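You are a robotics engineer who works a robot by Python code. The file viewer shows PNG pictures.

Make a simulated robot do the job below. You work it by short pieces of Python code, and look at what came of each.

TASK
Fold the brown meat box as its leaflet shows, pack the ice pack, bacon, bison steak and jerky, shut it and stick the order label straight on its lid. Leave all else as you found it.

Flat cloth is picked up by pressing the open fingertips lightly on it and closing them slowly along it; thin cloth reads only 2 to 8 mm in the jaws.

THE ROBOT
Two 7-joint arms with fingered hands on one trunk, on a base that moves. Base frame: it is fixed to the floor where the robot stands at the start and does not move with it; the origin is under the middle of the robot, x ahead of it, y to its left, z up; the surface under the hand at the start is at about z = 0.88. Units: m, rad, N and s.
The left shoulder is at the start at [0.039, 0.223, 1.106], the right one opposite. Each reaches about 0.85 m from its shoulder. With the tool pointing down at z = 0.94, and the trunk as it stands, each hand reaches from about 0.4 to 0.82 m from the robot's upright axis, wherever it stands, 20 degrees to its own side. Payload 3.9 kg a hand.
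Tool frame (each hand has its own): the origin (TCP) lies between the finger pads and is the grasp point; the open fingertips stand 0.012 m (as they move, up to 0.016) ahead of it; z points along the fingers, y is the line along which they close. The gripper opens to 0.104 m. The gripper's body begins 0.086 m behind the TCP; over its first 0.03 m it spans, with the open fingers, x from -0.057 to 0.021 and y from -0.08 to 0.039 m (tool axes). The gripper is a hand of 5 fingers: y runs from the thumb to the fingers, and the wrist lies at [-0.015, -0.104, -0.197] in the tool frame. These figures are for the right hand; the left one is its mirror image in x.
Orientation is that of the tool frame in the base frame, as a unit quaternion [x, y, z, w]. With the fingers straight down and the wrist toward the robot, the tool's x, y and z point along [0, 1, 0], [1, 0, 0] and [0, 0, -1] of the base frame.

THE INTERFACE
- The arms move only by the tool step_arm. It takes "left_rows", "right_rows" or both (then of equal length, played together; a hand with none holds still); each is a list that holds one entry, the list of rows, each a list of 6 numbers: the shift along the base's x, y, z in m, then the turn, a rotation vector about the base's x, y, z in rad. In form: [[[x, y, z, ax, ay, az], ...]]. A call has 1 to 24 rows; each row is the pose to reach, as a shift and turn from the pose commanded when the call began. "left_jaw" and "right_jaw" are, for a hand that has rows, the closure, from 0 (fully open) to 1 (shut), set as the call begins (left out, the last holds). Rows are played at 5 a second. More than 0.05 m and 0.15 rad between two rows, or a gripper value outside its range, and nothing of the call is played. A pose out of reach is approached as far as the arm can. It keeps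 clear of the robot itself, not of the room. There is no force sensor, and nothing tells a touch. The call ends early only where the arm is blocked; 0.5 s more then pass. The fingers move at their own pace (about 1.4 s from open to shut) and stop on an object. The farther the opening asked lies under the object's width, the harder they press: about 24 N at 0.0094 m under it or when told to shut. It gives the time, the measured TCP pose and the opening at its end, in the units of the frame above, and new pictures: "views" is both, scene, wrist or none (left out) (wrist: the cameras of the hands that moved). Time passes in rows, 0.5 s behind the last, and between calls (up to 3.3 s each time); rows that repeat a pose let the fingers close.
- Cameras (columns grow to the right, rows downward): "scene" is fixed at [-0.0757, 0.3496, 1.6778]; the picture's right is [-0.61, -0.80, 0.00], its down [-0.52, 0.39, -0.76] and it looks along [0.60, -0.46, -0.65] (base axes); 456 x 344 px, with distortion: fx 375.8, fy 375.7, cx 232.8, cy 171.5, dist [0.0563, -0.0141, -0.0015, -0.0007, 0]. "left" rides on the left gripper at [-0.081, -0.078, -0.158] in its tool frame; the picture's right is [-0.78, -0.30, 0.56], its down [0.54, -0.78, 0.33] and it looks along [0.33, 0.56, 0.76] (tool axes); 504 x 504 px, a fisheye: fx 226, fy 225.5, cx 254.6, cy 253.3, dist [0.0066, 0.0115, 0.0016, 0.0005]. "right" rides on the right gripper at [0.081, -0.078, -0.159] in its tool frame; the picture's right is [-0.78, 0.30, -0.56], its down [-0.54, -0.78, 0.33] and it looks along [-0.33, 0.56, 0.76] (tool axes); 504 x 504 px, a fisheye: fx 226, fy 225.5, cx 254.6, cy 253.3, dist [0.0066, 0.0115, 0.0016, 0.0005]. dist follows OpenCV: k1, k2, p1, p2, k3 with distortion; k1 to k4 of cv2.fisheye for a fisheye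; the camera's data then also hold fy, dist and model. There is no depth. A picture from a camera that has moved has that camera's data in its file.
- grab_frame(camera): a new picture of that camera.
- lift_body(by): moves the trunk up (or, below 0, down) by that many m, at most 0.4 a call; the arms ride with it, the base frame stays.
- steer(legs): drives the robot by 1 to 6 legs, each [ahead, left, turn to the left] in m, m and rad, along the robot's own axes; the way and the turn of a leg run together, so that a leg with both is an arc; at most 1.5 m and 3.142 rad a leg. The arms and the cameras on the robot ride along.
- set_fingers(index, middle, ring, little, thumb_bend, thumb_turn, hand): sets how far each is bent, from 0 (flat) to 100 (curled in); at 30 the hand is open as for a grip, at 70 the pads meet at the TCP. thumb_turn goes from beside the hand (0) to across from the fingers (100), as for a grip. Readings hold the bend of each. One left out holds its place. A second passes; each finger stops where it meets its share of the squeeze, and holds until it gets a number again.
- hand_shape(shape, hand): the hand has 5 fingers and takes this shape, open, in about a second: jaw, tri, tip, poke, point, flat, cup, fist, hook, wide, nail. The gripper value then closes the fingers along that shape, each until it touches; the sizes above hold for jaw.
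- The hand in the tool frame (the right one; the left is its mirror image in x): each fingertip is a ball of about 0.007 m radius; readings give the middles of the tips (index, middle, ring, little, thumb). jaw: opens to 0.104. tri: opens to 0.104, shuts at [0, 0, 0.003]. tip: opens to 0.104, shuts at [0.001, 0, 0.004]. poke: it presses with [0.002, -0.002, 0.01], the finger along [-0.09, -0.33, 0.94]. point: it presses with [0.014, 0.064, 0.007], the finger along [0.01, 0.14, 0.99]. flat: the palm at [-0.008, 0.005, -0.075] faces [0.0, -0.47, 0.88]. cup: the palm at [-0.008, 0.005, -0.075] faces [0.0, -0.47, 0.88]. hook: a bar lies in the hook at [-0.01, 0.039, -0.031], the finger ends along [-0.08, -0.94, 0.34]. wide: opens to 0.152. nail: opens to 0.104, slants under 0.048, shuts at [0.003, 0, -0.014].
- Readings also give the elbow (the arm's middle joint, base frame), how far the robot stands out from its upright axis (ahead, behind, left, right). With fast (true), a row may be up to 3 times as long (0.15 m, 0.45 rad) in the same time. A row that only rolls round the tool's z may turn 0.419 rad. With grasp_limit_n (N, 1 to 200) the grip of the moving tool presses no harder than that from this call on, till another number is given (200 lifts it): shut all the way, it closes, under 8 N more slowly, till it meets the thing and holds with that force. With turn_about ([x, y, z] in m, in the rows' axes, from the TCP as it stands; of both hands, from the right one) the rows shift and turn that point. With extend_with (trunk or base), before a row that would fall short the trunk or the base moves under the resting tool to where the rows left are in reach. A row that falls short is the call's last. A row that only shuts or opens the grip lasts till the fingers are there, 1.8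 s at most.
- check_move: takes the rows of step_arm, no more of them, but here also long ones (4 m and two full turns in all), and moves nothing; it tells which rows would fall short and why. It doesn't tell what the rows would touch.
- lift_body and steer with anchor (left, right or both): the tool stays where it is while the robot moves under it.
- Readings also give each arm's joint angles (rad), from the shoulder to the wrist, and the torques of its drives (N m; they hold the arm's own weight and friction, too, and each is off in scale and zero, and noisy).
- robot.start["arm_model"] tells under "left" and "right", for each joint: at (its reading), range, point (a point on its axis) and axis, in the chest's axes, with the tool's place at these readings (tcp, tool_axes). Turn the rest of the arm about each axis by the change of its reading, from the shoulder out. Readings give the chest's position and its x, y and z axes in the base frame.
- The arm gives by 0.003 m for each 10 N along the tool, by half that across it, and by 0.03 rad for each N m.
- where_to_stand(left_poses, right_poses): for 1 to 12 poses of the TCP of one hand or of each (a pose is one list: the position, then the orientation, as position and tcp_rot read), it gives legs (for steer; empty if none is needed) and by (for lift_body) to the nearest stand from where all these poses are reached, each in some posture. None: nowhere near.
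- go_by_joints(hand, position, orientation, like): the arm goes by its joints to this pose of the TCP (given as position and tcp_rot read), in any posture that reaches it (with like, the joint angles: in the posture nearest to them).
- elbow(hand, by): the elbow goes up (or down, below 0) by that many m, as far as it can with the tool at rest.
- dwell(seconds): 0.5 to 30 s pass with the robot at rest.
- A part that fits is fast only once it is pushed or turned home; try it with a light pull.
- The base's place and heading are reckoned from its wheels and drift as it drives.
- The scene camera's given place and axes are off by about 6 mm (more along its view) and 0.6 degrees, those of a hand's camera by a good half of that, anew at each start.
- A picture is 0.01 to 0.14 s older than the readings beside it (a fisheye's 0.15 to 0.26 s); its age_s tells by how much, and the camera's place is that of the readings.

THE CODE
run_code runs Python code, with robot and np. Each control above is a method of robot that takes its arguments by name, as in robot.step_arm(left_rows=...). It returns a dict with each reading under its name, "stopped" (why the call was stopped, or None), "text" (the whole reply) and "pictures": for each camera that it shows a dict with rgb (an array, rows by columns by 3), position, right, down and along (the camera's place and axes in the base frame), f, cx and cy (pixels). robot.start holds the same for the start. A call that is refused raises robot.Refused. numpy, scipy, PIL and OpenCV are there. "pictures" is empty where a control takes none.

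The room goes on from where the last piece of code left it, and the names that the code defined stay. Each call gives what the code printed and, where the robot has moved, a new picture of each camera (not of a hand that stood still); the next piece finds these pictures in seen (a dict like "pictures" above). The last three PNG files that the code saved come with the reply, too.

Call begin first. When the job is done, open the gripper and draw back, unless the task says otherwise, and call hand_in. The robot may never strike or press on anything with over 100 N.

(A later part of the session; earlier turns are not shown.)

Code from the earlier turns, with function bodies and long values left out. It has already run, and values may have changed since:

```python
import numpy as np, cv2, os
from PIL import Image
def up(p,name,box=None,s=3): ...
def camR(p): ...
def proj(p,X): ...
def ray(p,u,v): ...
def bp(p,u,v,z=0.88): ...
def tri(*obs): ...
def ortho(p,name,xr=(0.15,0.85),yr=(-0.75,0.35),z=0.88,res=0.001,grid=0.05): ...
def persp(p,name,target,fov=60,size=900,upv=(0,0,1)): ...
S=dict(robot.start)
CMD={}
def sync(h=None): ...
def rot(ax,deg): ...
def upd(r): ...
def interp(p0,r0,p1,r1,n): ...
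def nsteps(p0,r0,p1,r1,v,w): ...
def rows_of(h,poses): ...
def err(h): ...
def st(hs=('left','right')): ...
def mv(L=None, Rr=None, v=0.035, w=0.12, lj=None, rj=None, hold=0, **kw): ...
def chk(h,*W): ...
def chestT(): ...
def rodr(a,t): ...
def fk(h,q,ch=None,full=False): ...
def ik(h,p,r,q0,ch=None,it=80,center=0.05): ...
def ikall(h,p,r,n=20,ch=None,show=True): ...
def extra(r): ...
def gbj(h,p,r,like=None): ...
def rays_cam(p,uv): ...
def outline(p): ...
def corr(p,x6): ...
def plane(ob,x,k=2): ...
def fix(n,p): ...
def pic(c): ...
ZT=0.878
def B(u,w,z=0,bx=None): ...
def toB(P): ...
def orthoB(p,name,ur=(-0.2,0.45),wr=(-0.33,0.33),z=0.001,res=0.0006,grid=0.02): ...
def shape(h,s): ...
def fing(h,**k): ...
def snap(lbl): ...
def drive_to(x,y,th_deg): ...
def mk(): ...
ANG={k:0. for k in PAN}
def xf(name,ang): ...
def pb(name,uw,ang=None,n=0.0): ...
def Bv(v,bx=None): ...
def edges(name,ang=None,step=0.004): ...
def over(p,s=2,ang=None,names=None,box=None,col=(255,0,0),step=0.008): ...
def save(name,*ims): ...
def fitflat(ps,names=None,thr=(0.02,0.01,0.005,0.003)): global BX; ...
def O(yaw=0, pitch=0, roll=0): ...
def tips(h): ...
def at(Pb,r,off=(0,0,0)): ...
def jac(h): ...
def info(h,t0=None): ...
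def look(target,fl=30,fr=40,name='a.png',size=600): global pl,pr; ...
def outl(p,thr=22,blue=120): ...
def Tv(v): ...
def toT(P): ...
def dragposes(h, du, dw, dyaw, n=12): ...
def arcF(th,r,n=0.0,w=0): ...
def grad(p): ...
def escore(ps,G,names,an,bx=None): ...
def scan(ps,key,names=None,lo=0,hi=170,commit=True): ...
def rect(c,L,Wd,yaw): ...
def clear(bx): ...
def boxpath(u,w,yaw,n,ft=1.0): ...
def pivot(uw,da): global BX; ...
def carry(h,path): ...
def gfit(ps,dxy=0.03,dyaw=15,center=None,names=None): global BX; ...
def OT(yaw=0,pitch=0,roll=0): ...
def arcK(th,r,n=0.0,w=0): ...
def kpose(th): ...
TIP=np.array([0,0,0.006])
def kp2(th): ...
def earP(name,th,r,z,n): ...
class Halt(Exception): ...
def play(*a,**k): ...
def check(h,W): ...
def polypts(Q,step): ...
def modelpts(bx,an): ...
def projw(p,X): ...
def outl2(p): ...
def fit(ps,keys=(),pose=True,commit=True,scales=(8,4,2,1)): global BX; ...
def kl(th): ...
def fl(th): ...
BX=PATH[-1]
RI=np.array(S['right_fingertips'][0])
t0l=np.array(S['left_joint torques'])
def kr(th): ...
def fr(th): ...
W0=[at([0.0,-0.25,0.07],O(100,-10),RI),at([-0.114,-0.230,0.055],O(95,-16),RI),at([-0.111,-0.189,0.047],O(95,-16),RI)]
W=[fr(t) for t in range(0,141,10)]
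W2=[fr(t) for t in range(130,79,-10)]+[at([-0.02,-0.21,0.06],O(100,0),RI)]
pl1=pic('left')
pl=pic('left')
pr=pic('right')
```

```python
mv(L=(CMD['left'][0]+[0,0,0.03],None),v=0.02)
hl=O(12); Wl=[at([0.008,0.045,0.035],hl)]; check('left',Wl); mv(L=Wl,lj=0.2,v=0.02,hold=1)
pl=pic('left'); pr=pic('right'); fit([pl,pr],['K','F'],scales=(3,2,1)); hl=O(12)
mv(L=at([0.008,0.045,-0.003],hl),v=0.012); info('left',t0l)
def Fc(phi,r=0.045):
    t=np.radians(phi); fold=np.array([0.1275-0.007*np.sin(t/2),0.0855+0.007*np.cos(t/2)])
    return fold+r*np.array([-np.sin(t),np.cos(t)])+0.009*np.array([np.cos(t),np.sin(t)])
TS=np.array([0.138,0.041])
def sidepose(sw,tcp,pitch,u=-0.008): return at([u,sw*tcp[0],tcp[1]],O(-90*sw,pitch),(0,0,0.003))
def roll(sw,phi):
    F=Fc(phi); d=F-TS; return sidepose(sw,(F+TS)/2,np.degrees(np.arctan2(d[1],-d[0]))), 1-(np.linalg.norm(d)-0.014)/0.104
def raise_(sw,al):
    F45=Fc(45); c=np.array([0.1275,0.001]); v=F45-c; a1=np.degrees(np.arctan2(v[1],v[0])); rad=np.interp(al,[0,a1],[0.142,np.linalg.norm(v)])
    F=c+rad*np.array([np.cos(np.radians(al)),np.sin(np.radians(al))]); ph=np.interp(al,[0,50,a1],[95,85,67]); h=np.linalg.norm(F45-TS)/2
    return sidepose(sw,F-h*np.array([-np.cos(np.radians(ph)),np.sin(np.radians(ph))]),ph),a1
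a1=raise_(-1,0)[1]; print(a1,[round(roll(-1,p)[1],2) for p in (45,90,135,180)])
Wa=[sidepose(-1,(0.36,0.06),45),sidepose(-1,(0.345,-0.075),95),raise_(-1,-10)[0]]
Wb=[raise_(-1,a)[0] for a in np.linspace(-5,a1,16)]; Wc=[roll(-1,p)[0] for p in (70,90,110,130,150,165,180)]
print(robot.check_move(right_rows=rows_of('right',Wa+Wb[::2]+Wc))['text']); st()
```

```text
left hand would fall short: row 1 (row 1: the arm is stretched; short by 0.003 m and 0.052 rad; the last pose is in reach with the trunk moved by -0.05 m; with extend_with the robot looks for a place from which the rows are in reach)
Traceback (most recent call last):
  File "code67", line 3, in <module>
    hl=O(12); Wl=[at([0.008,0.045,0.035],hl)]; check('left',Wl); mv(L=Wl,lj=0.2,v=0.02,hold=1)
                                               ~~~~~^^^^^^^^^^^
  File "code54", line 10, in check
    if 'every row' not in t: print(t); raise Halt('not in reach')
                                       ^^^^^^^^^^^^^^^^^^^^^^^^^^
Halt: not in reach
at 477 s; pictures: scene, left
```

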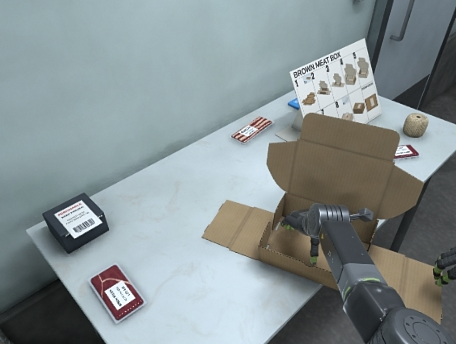

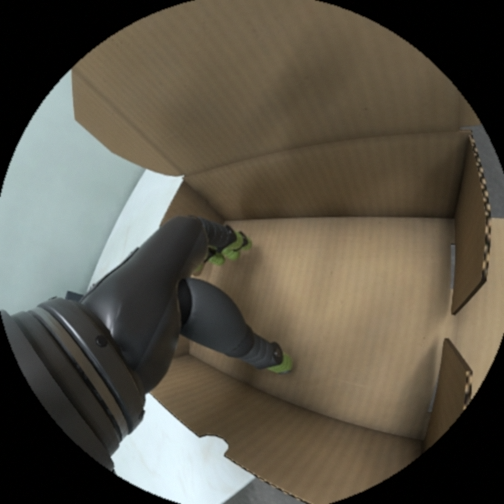

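```python
def shift(a,l,t=0,anchor='both'):
    r=upd(robot.steer(legs=[[a,l,t]],anchor=anchor) if anchor else robot.steer(legs=[[a,l,t]])); 
    for h in ('left','right'):
        if anchor not in ('both',h) or np.linalg.norm(err(h)[0][:2])>6: sync(h)
    print(r['stopped'],extra(r),S['robot x, y, heading'])
shift(0.015,-0.05); st()
hl=O(12); Wl=[at([0.008,0.045,0.035],hl)]; check('left',Wl); mv(L=Wl,lj=0.2,v=0.02,hold=1)
pl=pic('left'); pr=pic('right'); fit([pl,pr],['K','F'],scales=(3,2,1)); hl=O(12)
mv(L=at([0.008,0.045,-0.003],hl),v=0.012); info('left',t0l)
def Fc(phi,r=0.045):
    t=np.radians(phi); fold=np.array([0.1275-0.007*np.sin(t/2),0.0855+0.007*np.cos(t/2)])
    return fold+r*np.array([-np.sin(t),np.cos(t)])+0.009*np.array([np.cos(t),np.sin(t)])
TS=np.array([0.138,0.041])
def sidepose(sw,tcp,pitch,u=-0.008): return at([u,sw*tcp[0],tcp[1]],O(-90*sw,pitch),(0,0,0.003))
def roll(sw,phi):
    F=Fc(phi); d=F-TS; return sidepose(sw,(F+TS)/2,np.degrees(np.arctan2(d[1],-d[0]))), 1-(np.linalg.norm(d)-0.014)/0.104
def raise_(sw,al):
    F45=Fc(45); c=np.array([0.1275,0.001]); v=F45-c; a1=np.degrees(np.arctan2(v[1],v[0])); rad=np.interp(al,[0,a1],[0.142,np.linalg.norm(v)])
    F=c+rad*np.array([np.cos(np.radians(al)),np.sin(np.radians(al))]); ph=np.interp(al,[0,50,a1],[95,85,67]); h=np.linalg.norm(F45-TS)/2
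    return sidepose(sw,F-h*np.array([-np.cos(np.radians(ph)),np.sin(np.radians(ph))]),ph),a1
a1=raise_(-1,0)[1]; print(a1,[round(roll(-1,p)[1],2) for p in (45,90,135,180)])
Wa=[sidepose(-1,(0.36,0.02),55),sidepose(-1,(0.345,-0.075),95),raise_(-1,-10)[0]]
Wb=[raise_(-1,a)[0] for a in np.linspace(-5,a1,16)]; Wc=[roll(-1,p)[0] for p in (70,90,110,130,150,165,180)]
print(robot.check_move(right_rows=rows_of('right',Wa+Wb[::2]+Wc))['text']); st()
```

```text
None ['cut short: leg 1'] [-0.3586, -0.2564, 0.124]
left [0.3123, -0.1822, 0.9066] err [-0.5 -2.8 -1.4] [ 0.4  0.1 -0.1] open 0.1037 q [1.74, 0.11, -1.97, 0.87, 1.75, -0.72, 0.24] el [-0.0365, 0.0202, 1.1657]
right [-0.0118, -0.3496, 0.9484] err [ 2.7 -0.1 -0.5] [0.1 0.2 0.1] open 0.0977 q [1.63, 1.0, -1.5, 2.51, 1.11, -1.33, 1.1] el [-0.0751, -0.7154, 1.14]
fit [  0.283   -0.1962 -61.9094] {'K': 79.1, 'F': 79.9} n 987 rms 0.65
l tcp [10.5 42.7 14.1] err [-0.8 -3.3 17.1] tips [[60.1, 47.3, 11.1], [55.5, 64.4, 11.1], [-38.4, 33.0, 11.0]] dT [-21.4  -2.3  -6.6   2.5  -1.4  -2.8  -0.2]
102.28948532809291 [np.float64(0.2), np.float64(0.33), np.float64(0.56), np.float64(0.88)]
right hand would fall short: row 1, 2, 3, 4, 5, 6, 7, 8, 9, 10 (row 1: joint 4 at its end (1 is at the shoulder); short by 0.057 m and 1.03 rad; another posture of the arm reaches the last pose; with extend_with the robot looks for a place from which the rows are in reach)
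right fingertips at the last pose, as now bent (base frame): [[0.218, -0.216, 0.917], [0.228, -0.23, 0.916], [0.235, -0.244, 0.92], [0.241, -0.259, 0.939], [0.119, -0.276, 0.921]]
left [0.3257, -0.1854, 0.8921] err [-0.8 -3.3 17.1] [ 0.5 -0.9  0.3] open 0.0809 q [1.56, -0.17, -1.58, 0.11, 2.03, -1.01, -0.87] el [-0.0332, -0.0661, 1.1169]
right [-0.0134, -0.3501, 0.9471] err [ 1.1 -0.6 -1.8] [ 0.1  0.2 -0. ] open 0.0977 q [1.63, 0.99, -1.51, 2.51, 1.11, -1.33, 1.1] el [-0.0751, -0.7154, 1.14]
at 484 s; pictures: scene, left
```

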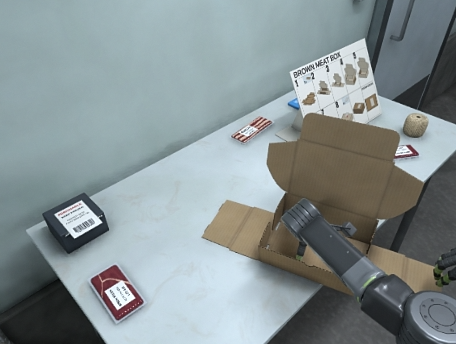

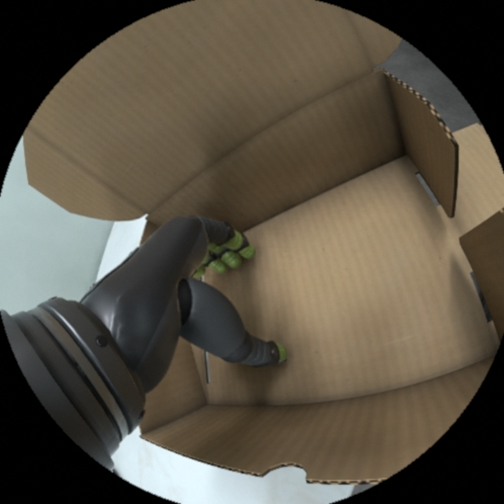

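```python
sync('right')
mv(L=at([0.008,0.045,0.006],hl),v=0.012)
Wr=[at([0.17,-0.33,0.06],O(95,-5))]; check('right',Wr); mv(Rr=Wr)
shift(0.0,-0.02,-0.24,anchor='left'); st(); info('left',t0l); info('right')
Wa=[at([0.10,-0.38,-0.03],O(90,50)),sidepose(-1,(0.355,-0.075),95),raise_(-1,-10)[0]]
print(robot.check_move(right_rows=rows_of('right',Wa+Wb[::2]+Wc))['text'])
pl=pic('left'); pr=pic('right'); fit([pl,pr],['K','F'],scales=(3,2,1),commit=False)
```

```text
None [] [-0.3608, -0.2793, -0.11]
left [0.3258, -0.1805, 0.8922] err [-0.7  1.6  8.2] [ 0.  -0.7  0.4] open 0.0808 q [1.58, 0.52, -1.64, 0.97, 1.82, -0.85, -0.41] el [0.0003, 0.0536, 1.1207]
right [0.0049, -0.614, 0.9382] err [0. 0. 0.] [0. 0. 0.] open 0.0977 q [1.56, 1.41, -1.47, 2.2, 1.38, -1.07, 0.38] el [-0.3189, -0.8299, 1.1304]
l tcp [ 6.2 45.1 14.2] err [-0.7  1.6  8.2] tips [[55.2, 48.1, 10.0], [50.7, 66.1, 11.4], [-42.8, 34.7, 10.5]] dT [-9.7 -1.1 -3.5  1.8 -0.2 -1.5 -0.1]
r tcp [ 237.6 -442.1   60.2] err [0. 0. 0.] tips [[238.8, -385.2, 52.3], [256.7, -385.6, 51.4], [229.8, -500.2, 63.2]]
every row is in reach
right fingertips at the last pose, as now bent (base frame): [[0.217, -0.216, 0.918], [0.227, -0.23, 0.917], [0.235, -0.244, 0.921], [0.24, -0.259, 0.94], [0.118, -0.276, 0.921]]
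fit [  0.2819  -0.1927 -61.9572] {'K': 79.9, 'F': 80.5} n 738 rms 0.63
at 492 s; pictures: scene, right, left
```

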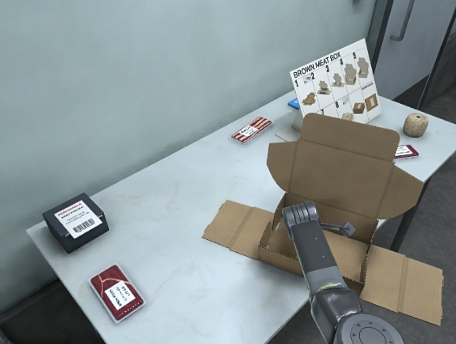

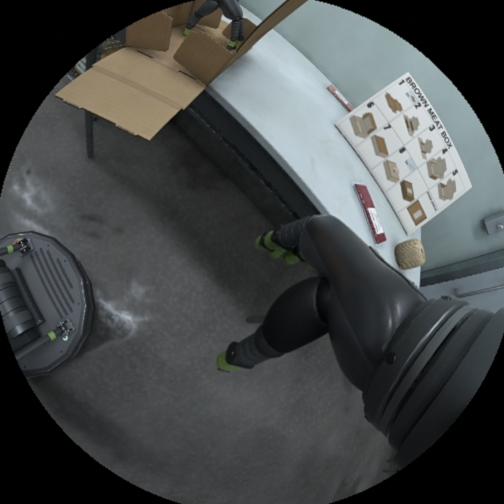

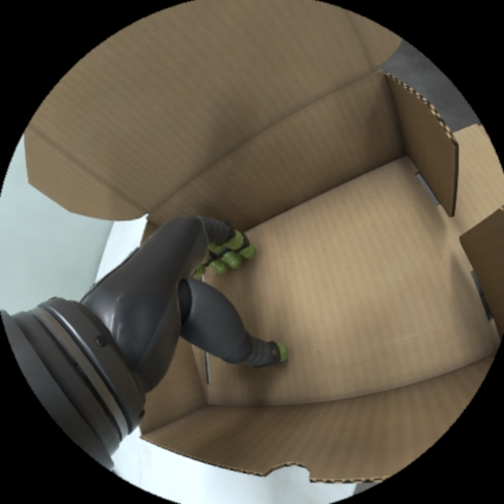

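```python
Wv=[at([0.08,-0.36,0.02],O(90,10))]; check('right',Wv); mv(Rr=Wv,rj=0.2); robot.dwell(seconds=0.5)
pl=pic('left'); pr=pic('right'); fit([pl],['K','F'],scales=(3,2,1),commit=False); fit([pr],['K'],scales=(3,2,1),commit=False); fit([pl,pr],['K','F'],scales=(3,2,1))
Wa=[at([0.06,-0.385,-0.04],O(90,50)),sidepose(-1,(0.355,-0.075),95),raise_(-1,-10)[0]]
Wb=[raise_(-1,a)[0] for a in np.linspace(-5,a1,16)]
check('right',Wa+Wb)
mv(Rr=Wa); info('right')
mv(L=at([0.008,0.045,-0.003],hl),v=0.012)
mv(Rr=Wb,v=0.02); info('right'); info('left',t0l)
pl=pic('left'); pr=pic('right'); ps=pic('scene'); an={'Sr':90,'Mr':22,'Ir':23}; save('a.png',over(pl,1.3,an),over(pr,1.3,an),cv2.resize(ps['rgb'][130:344,230:456],None,fx=3,fy=3,interpolation=cv2.INTER_CUBIC))
```

```text
fit [  0.2837  -0.1936 -61.8894] {'K': 79.5, 'F': 80.2} n 538 rms 0.59
fit [  0.2814  -0.1929 -62.5118] {'K': 80.3} n 365 rms 0.46
fit [  0.2837  -0.1934 -62.4262] {'K': 80.5, 'F': 80.0} n 895 rms 0.57
r tcp [  -9.6 -262.3  -70.9] err [2.6 3.2 1.4] tips [[-14.9, -262.8, -21.3], [0.9, -262.3, -23.2], [-9.4, -254.5, -120.5]]
r tcp [  -8.2 -124.    86.4] err [-2.7 -1.1 -0.2] tips [[-14.8, -101.6, 129.3], [2.3, -100.6, 130.7], [-7.9, -140.4, 38.9]]
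l tcp [ 7.7 44.5 16.1] err [-0.6  0.1 19.1] tips [[56.6, 47.7, 12.0], [53.3, 66.0, 12.6], [-41.0, 33.9, 13.0]] dT [-10.8   0.2  -4.1   1.1  -0.5  -1.4  -0.2]
at 505 s; pictures: scene, right, a.png
```

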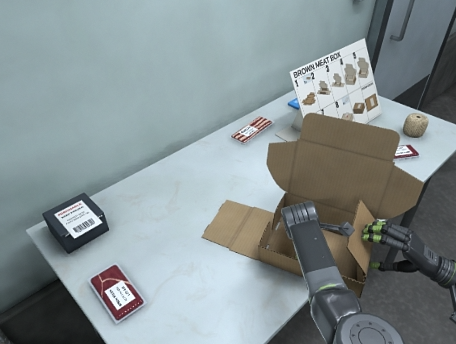

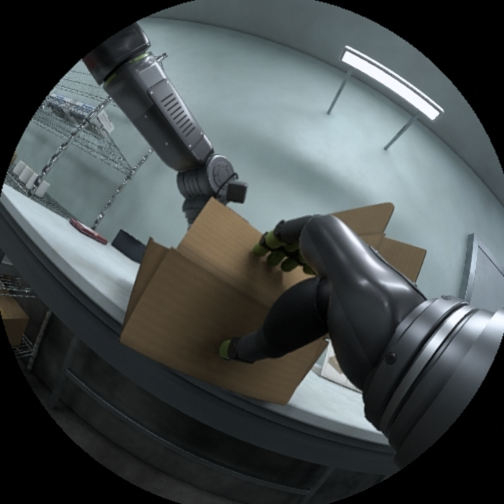

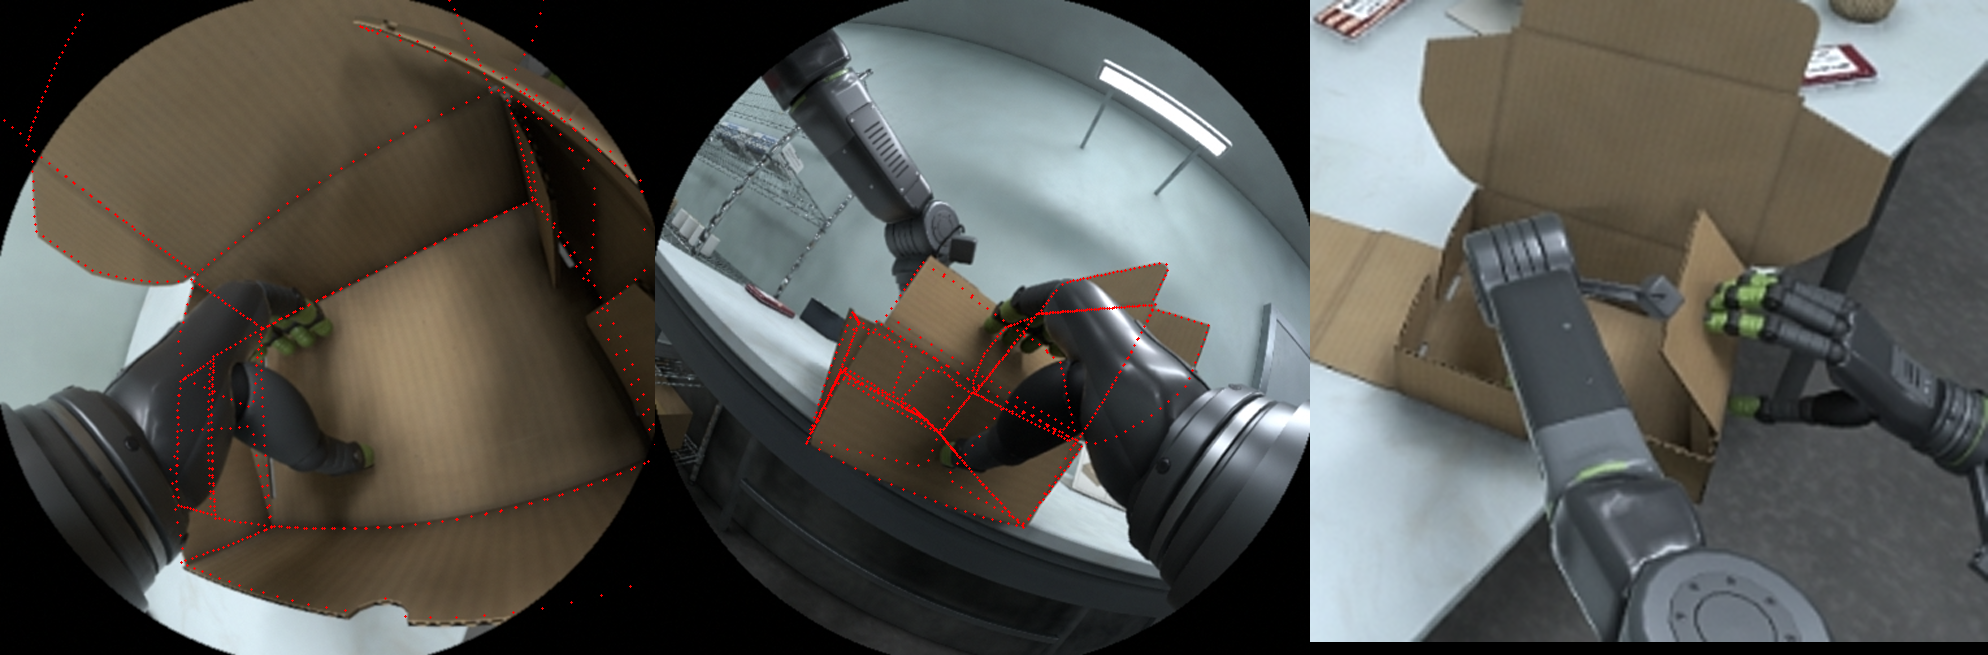

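```python
def view3(name='a.png',an=None,box=(230,130,456,344)):
    global pl,pr,ps
    pl=pic('left'); pr=pic('right'); ps=pic('scene')
    save(name,over(pl,1.2,an,step=0.012),over(pr,1.2,an,step=0.012),cv2.resize(ps['rgb'][box[1]:box[3],box[0]:box[2]],None,fx=2.8,fy=2.8,interpolation=cv2.INTER_CUBIC))
for ph in (70,90,105,120):
    P,j=roll(-1,ph); mv(Rr=P,rj=float(j),v=0.01); info('right')
view3(an={'Sr':90,'Mr':60,'Ir':60})
```

```text
r tcp [  -8.9 -115.8   81.4] err [-2.4 -0.2  1.6] tips [[-14.7, -88.0, 112.0], [1.9, -87.1, 113.4], [-8.3, -135.3, 48.2]]
r tcp [  -8.7 -112.6   77.2] err [-2.7 -0.6  4.8] tips [[-15.2, -79.0, 105.4], [2.5, -79.8, 105.7], [-9.2, -140.6, 45.1]]
r tcp [  -8.1 -110.    76.5] err [-1.  -0.4 10.2] tips [[-14.2, -76.9, 99.6], [3.1, -74.2, 101.0], [-7.4, -137.8, 51.3]]
r tcp [  -7.3 -111.8   77.9] err [-1.7 -1.7 17.6] tips [[-13.5, -76.4, 97.3], [3.9, -73.1, 97.7], [-8.3, -138.0, 58.3]]
at 508 s; pictures: scene, right, a.png
```

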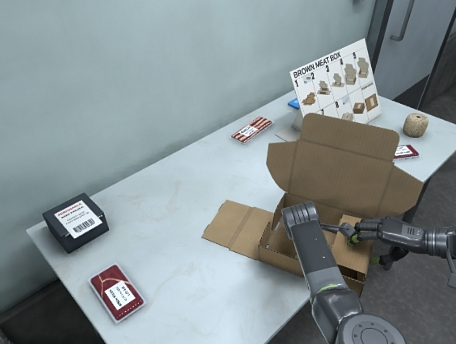

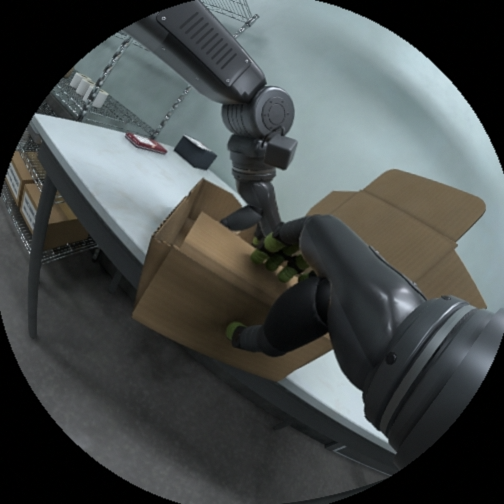

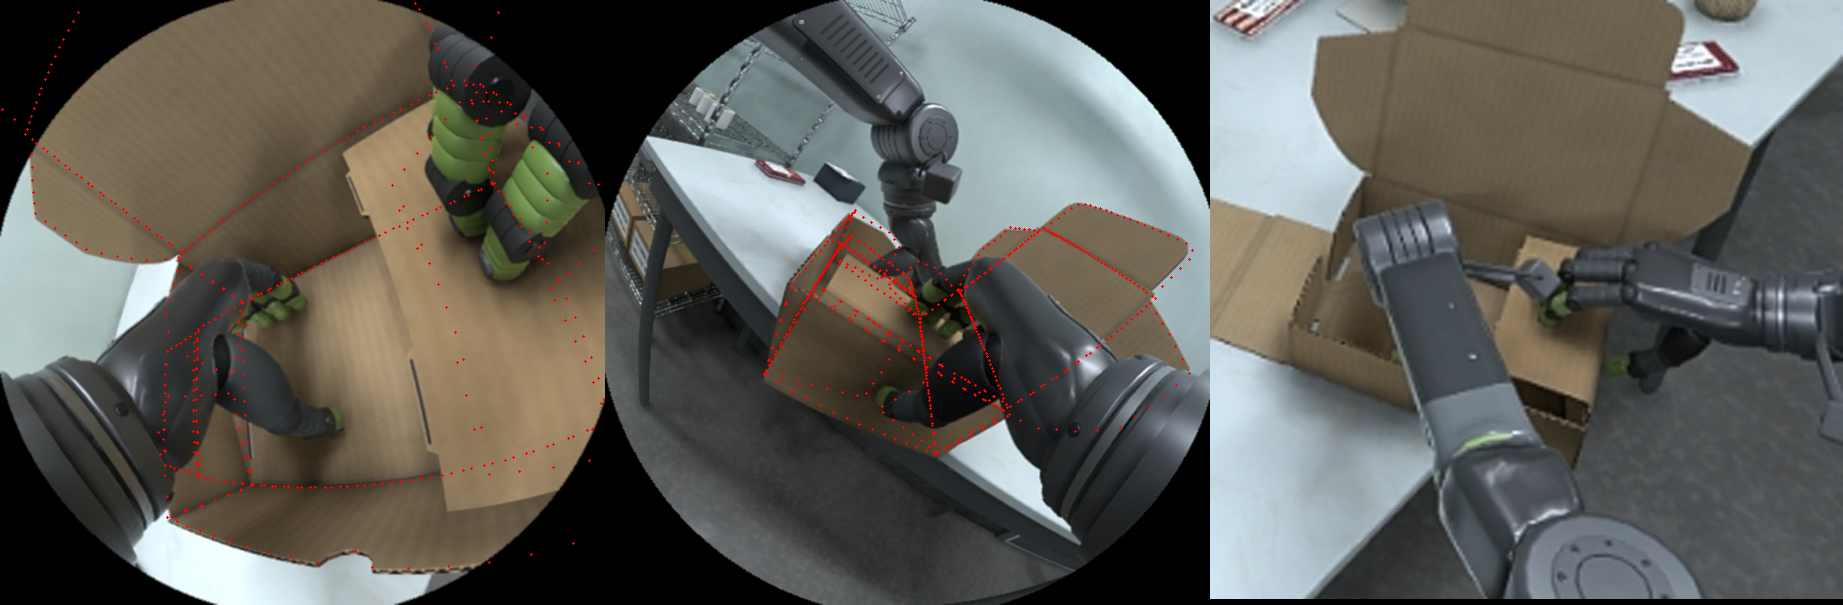

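```python
for ph in (90,60):
    P,j=roll(-1,ph); mv(Rr=P,rj=float(j),v=0.012)
info('right'); pl1=pic('left')
P,j=roll(-1,45); mv(Rr=P,rj=float(j),v=0.012)
Wb=[raise_(-1,a)[0] for a in np.linspace(a1,40,8)]+[sidepose(-1,(0.31,0.06),60)]
check('right',Wb); mv(Rr=Wb,v=0.025); mv(L=at([0.008,0.045,0.006],hl),v=0.012); robot.dwell(seconds=1)
pl=pic('left'); pr=pic('right'); ANG.update(Sr=50,Mr=10,Ir=10); fit([pl,pr],['K','F','Sr','Mr'],scales=(8,4,2,1)); scan([pl],'Kr',lo=60,hi=150); scan([pl],'Fr',lo=60,hi=150)
save('a.png',over(pl1,1.2,names=[]),over(pl,1.2,step=0.012),over(pr,1.2,step=0.012))
```

```text
r tcp [  -7.  -115.6   83.2] err [ 1.1 -0.5  0.2] tips [[-13.4, -88.0, 121.4], [4.2, -88.2, 122.3], [-7.4, -137.7, 40.1]]
fit [  0.2824  -0.1908 -61.9922] {'K': 80.0, 'F': 82.1, 'Sr': 69.1, 'Mr': -49.1} n 740 rms 0.68
Kr [(np.float64(95.0), np.float64(45.8)), (np.float64(113.0), np.float64(33.0)), (np.float64(118.0), np.float64(30.7))]
Fr [(np.float64(101.0), np.float64(15.4)), (np.float64(97.0), np.float64(14.2)), (np.float64(116.0), np.float64(4.9))]
at 517 s; pictures: scene, right, a.png
```

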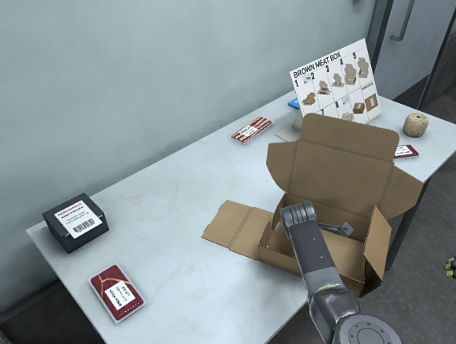

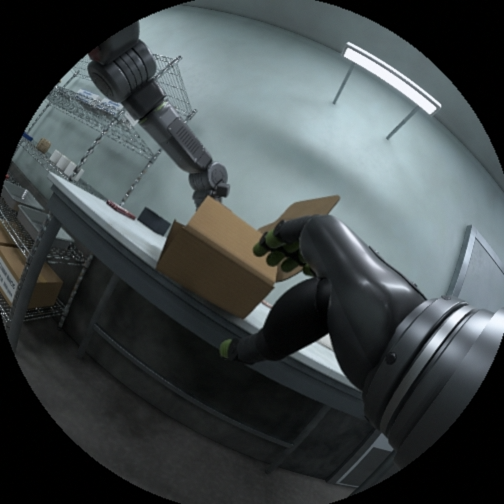

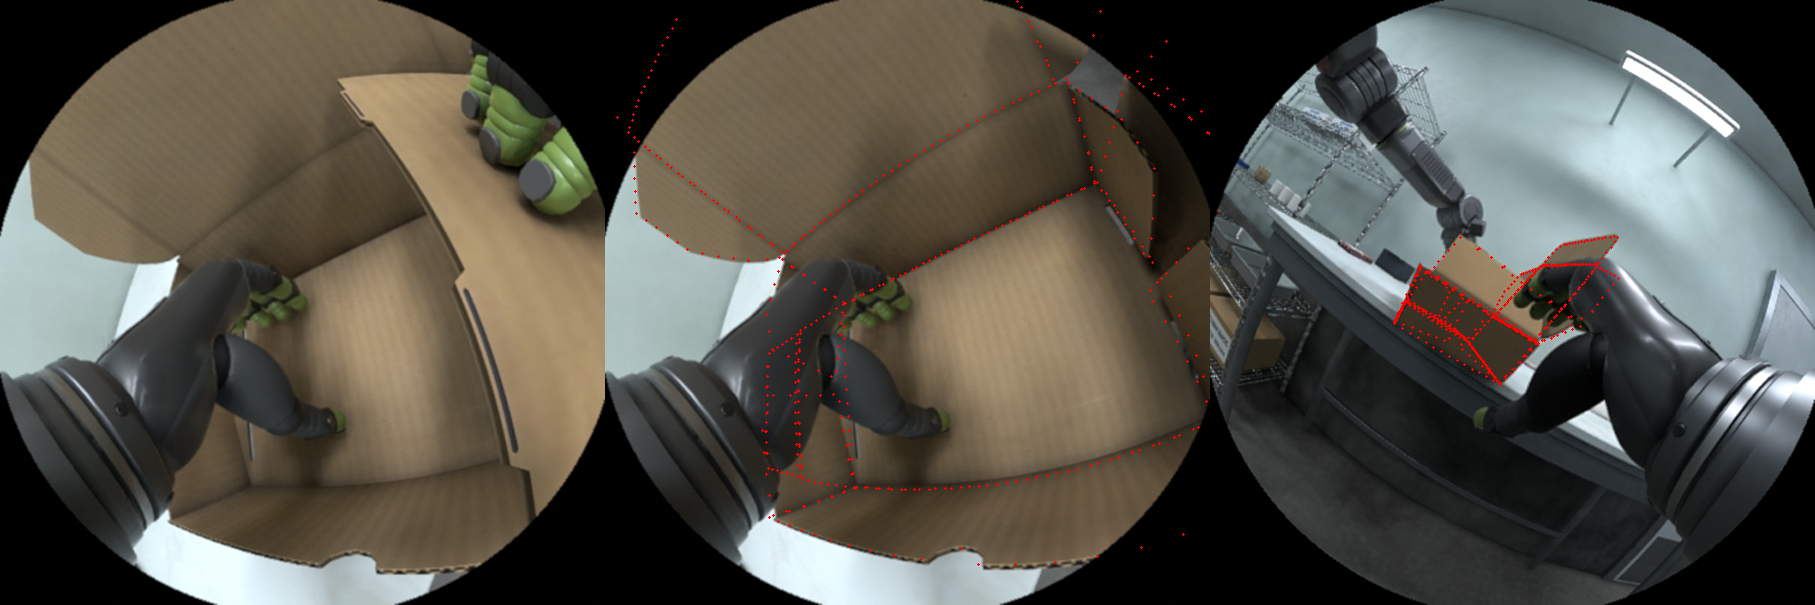

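```python
ANG.update(Sr=57,Mr=25,Ir=25)
mv(Rr=(None,None),rj=1,hold=6)
r1=O(55,25)
W0=[at([-0.10,-0.29,0.06],O(80,40),TIP),at([-0.15,-0.20,0.07],r1,TIP),at([-0.125,-0.10,0.066],r1,TIP)]
W1=[at([-0.094,-0.10,0.066],r1,TIP)]
check('right',W0+W1)
mv(Rr=W0); mv(L=at([0.008,0.045,0.0],hl),v=0.012); mv(Rr=W1,v=0.006); info('right')
pl1=pic('left'); pr1=pic('right'); scan([pl1],'F',lo=70,hi=105)
robot.dwell(seconds=15); upd(robot.dwell(seconds=0.5)); info('right')
mv(Rr=W0[-1],v=0.006); robot.dwell(seconds=1)
pl=pic('left'); pr=pic('right'); scan([pl],'F',lo=70,hi=105)
save('a.png',over(pl1,1.2,step=0.012),over(pl,1.2,step=0.012),over(pr,1.2,step=0.012))
```

```text
r tcp [ -99.  -101.1   71.8] err [-0.8  3.6  0.4] tips [[-102.7, -94.5, 68.8], [-89.1, -105.3, 70.2], [-96.0, -98.7, 72.7]]
F [(np.float64(103.0), np.float64(27.9)), (np.float64(90.0), np.float64(19.1)), (np.float64(76.0), np.float64(17.4))]
r tcp [ -98.8 -100.9   71.8] err [-0.6  3.5  0.4] tips [[-102.5, -94.3, 68.8], [-89.0, -105.1, 70.2], [-95.8, -98.6, 72.7]]
F [(np.float64(77.0), np.float64(17.1))]
at 548 s; pictures: scene, right, a.png
```

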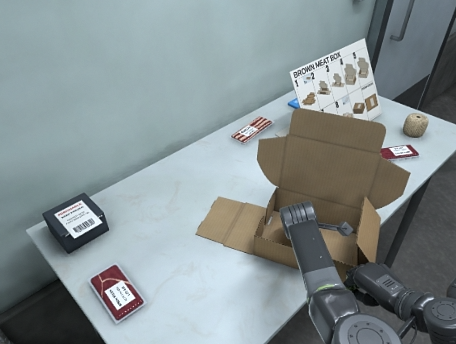

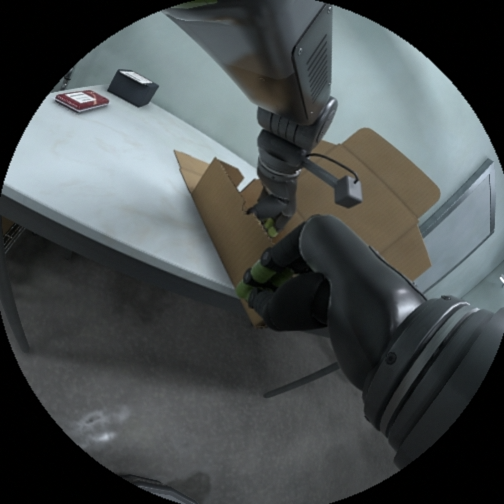

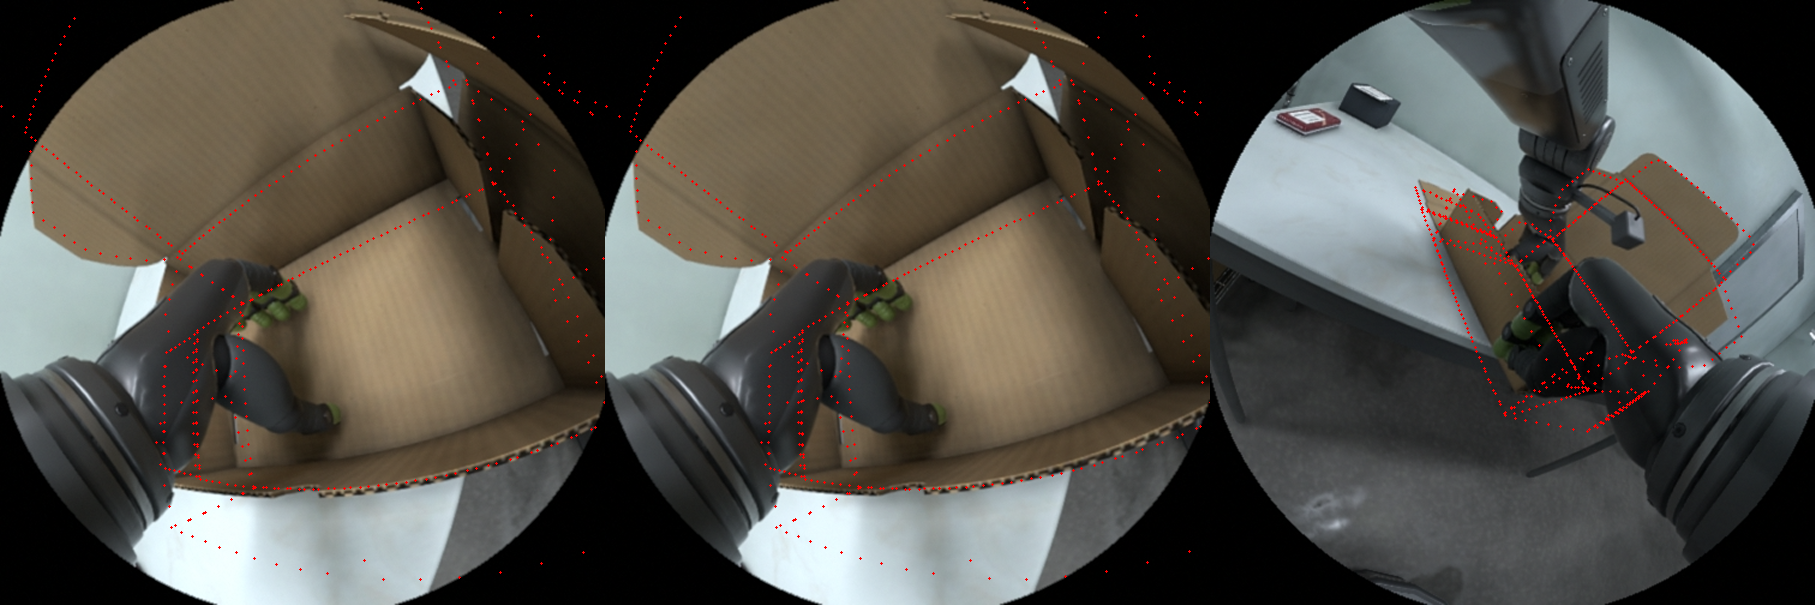

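```python
ANG['F']=91; gfit([pl,pr],0.02,6); fit([pl,pr],['K','F'],scales=(3,2,1)); print(toT([BX[0],BX[1],ZT]))
W0=[at([-0.15,-0.20,0.07],r1,TIP),at([-0.08,-0.29,0.06],O(80,40),TIP),at([0.13,-0.27,0.06],O(110,40),TIP)]
check('right',W0); mv(Rr=W0)
shape('right','point'); upd(robot.dwell(seconds=0.5)); RI=np.array(S['right_fingertips'][0]); print(RI)
pl=pic('left'); pr=pic('right'); fit([pl,pr],['K','F'],scales=(3,2,1))
r2=O(125,48); W1=[at([0.15,-0.19,0.06],r2,RI),at([0.122,-0.10,0.06],r2,RI)]; W2=[at([0.094,-0.10,0.06],r2,RI)]
check('right',W1+W2); mv(Rr=W1,v=0.025); mv(Rr=W2,v=0.005); info('right'); robot.dwell(seconds=2)
mv(Rr=W1[::-1],v=0.015); robot.dwell(seconds=0.5)
pl=pic('left'); pr=pic('right'); ANG['K']=88; fit([pl,pr],['K','F','D'],scales=(6,3,2,1)); scan([pl],'Kr',lo=70,hi=120); scan([pl],'Fr',lo=70,hi=120)
save('a.png',over(pl,1.5,step=0.012),over(pr,1.5,step=0.012))
```

```text
fit [  0.3127  -0.192  -59.5087] {} n 849 rms 0.61
fit [  0.3147  -0.1967 -59.1272] {'K': 80.9, 'F': 87.3} n 879 rms 0.61
[ 0.09963491 -0.03785156  0.        ]
[ 0.0138  0.0629 -0.0005]
fit [  0.3139  -0.1966 -59.2177] {'K': 80.8, 'F': 87.6} n 679 rms 0.64
r tcp [ 130.9 -125.8   14.1] err [ 1.2 -1.2  1.2] tips [[95.3, -99.7, 60.4], [165.9, -158.1, 46.6], [116.7, -136.1, 55.3]]
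fit [  0.3191  -0.2064 -59.4137] {'K': 99.6, 'F': 79.4, 'D': -8.3} n 780 rms 0.58
Kr [(np.float64(90.0), np.float64(45.0)), (np.float64(109.0), np.float64(26.6)), (np.float64(107.0), np.float64(26.3))]
Fr [(np.float64(101.0), np.float64(28.4)), (np.float64(116.0), np.float64(12.5)), (np.float64(112.0), np.float64(11.0))]
at 564 s; pictures: scene, right, a.png
```

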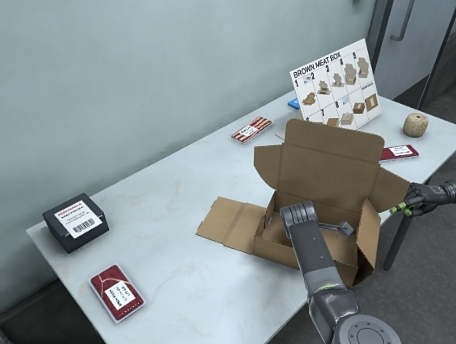

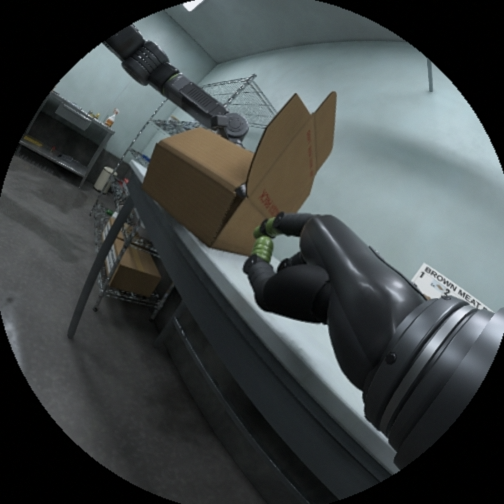

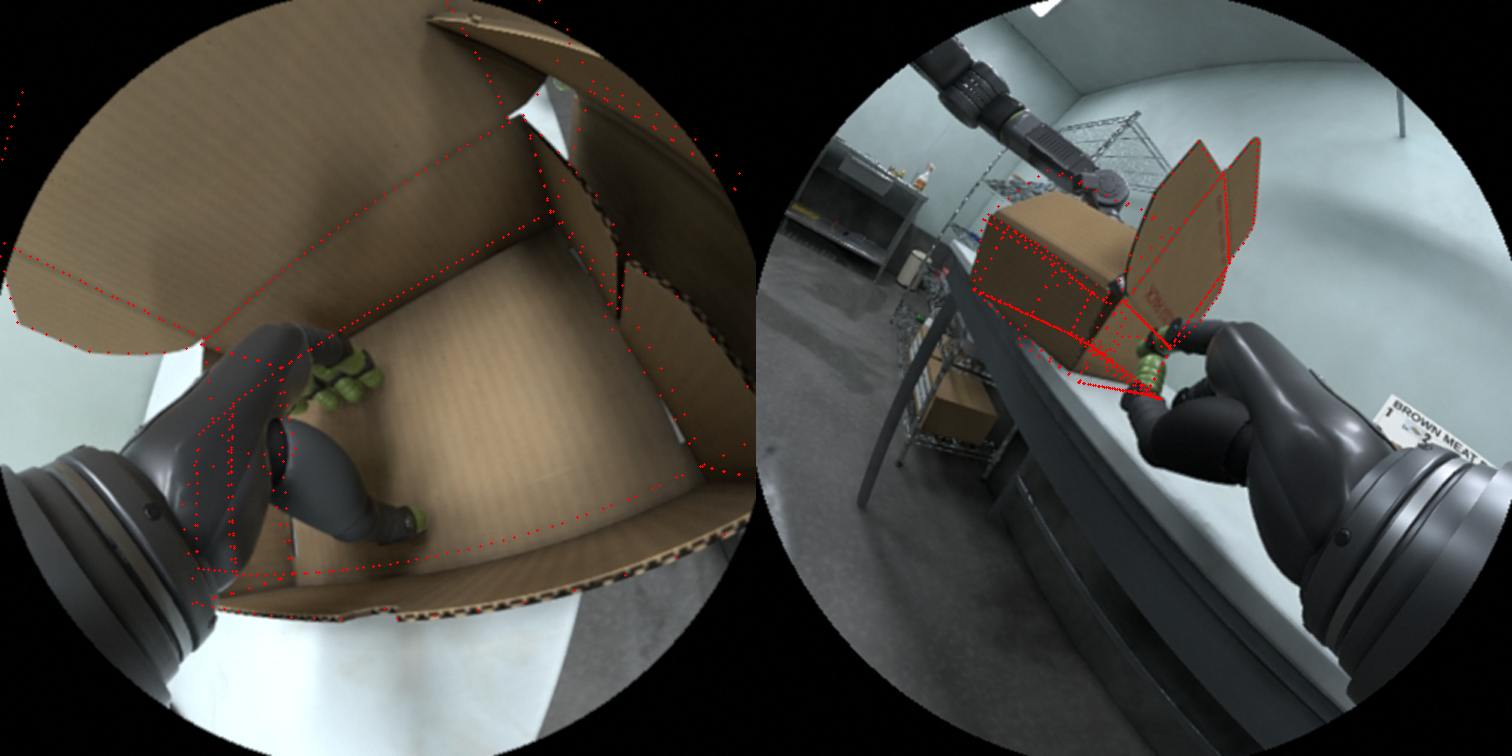

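```python
BX=[0.3139,-0.1966,-59.2]; ANG.update(K=90,F=88,D=0,Sr=62,Mr=30,Ir=30,Kr=94,Fr=100)
fit([pl,pr],['D','Sr','Mr'],scales=(6,3,2,1)); fit([pl,pr],['K','F'],pose=False,scales=(2,1))
i0=np.hstack([over(pl,1.2,step=0.012),over(pr,1.2,step=0.012)])
W0=[at([0.14,-0.27,0.08],O(110,45),RI)]; check('right',W0); mv(Rr=W0)
shape('right','jaw')
P,j=roll(-1,70)
Wa=[sidepose(-1,(0.27,0.075),60,u=0.06),sidepose(-1,(0.22,0.075),60),sidepose(-1,(0.16,0.078),58),P]
check('right',Wa); mv(Rr=Wa[:2],rj=float(j),hold=2); mv(L=at(toB(CMD['left'][0])*[1,1,0]+[0,0,-0.003],hl)); mv(Rr=Wa[2:],v=0.015); info('right')
view3(an={'Sr':90,'Mr':35,'Ir':35}); Image.fromarray(i0).save('b.png')
```

```text
fit [  0.3127  -0.1962 -59.3595] {'D': 2.1, 'Sr': 69.8, 'Mr': 28.4} n 895 rms 0.62
fit [  0.3127  -0.1962 -59.3595] {'K': 90.1, 'F': 88.0} n 895 rms 0.62
r tcp [  -7.5 -113.3   80.1] err [ 0.5 -0.3  0.3] tips [[-13.5, -85.1, 111.8], [4.3, -84.9, 112.4], [-7.7, -137.1, 43.7]]
at 572 s; pictures: scene, right, a.png, b.png
```

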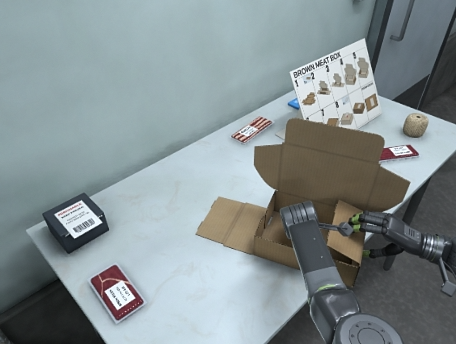

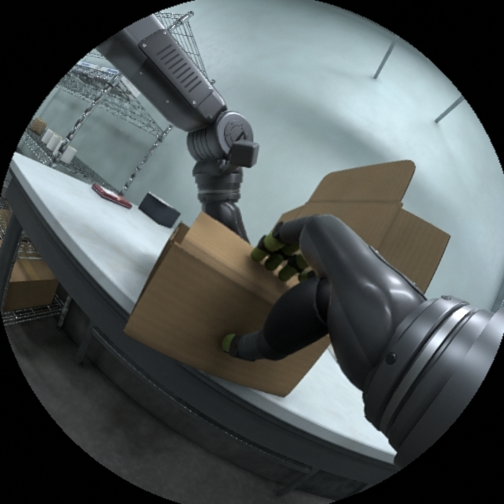

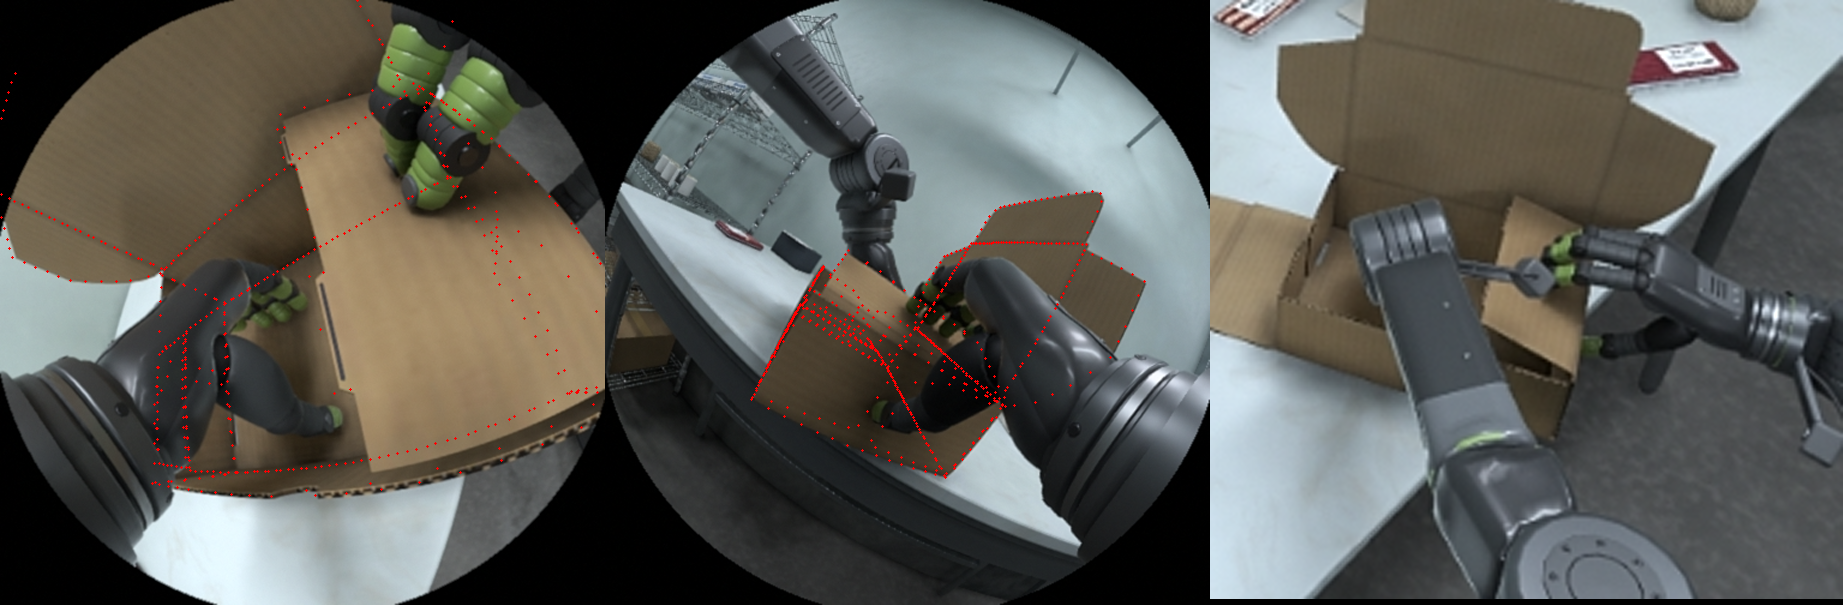

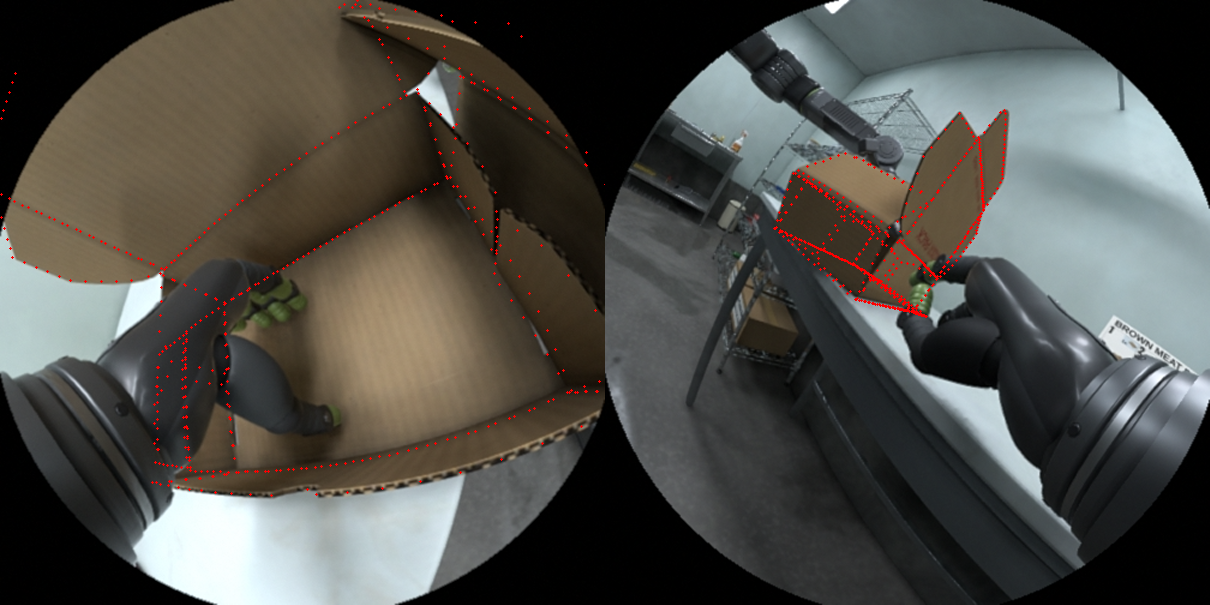

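```python
for ph in (88,100,112,125):
    P,j=roll(-1,ph); mv(Rr=P,rj=float(j),v=0.01); info('right')
    if err('right')[0][2]>6: break
print(ph); view3(an={'Sr':90,'Mr':ph/2,'Ir':ph/2})
```

```text
r tcp [  -7.3 -110.2   74.1] err [ 0.2 -0.7  0.9] tips [[-13.4, -77.4, 100.9], [4.4, -77.1, 101.5], [-7.4, -139.5, 41.9]]
r tcp [  -7.8 -109.    68.8] err [ 0.1 -0.2  0.4] tips [[-13.6, -76.0, 91.2], [3.4, -76.4, 91.6], [-7.7, -137.5, 41.9]]
r tcp [  -7.  -108.5   63.3] err [ 0.9 -0.7 -0.2] tips [[-13.3, -76.6, 79.4], [4.6, -76.1, 80.0], [-7.5, -135.7, 41.4]]
r tcp [  -7.9 -108.9   58.2] err [ 1.   0.5 -0.1] tips [[-14.2, -78.8, 68.7], [2.5, -78.8, 68.8], [-7.8, -135.8, 41.0]]
125
at 575 s; pictures: scene, right, a.png
```

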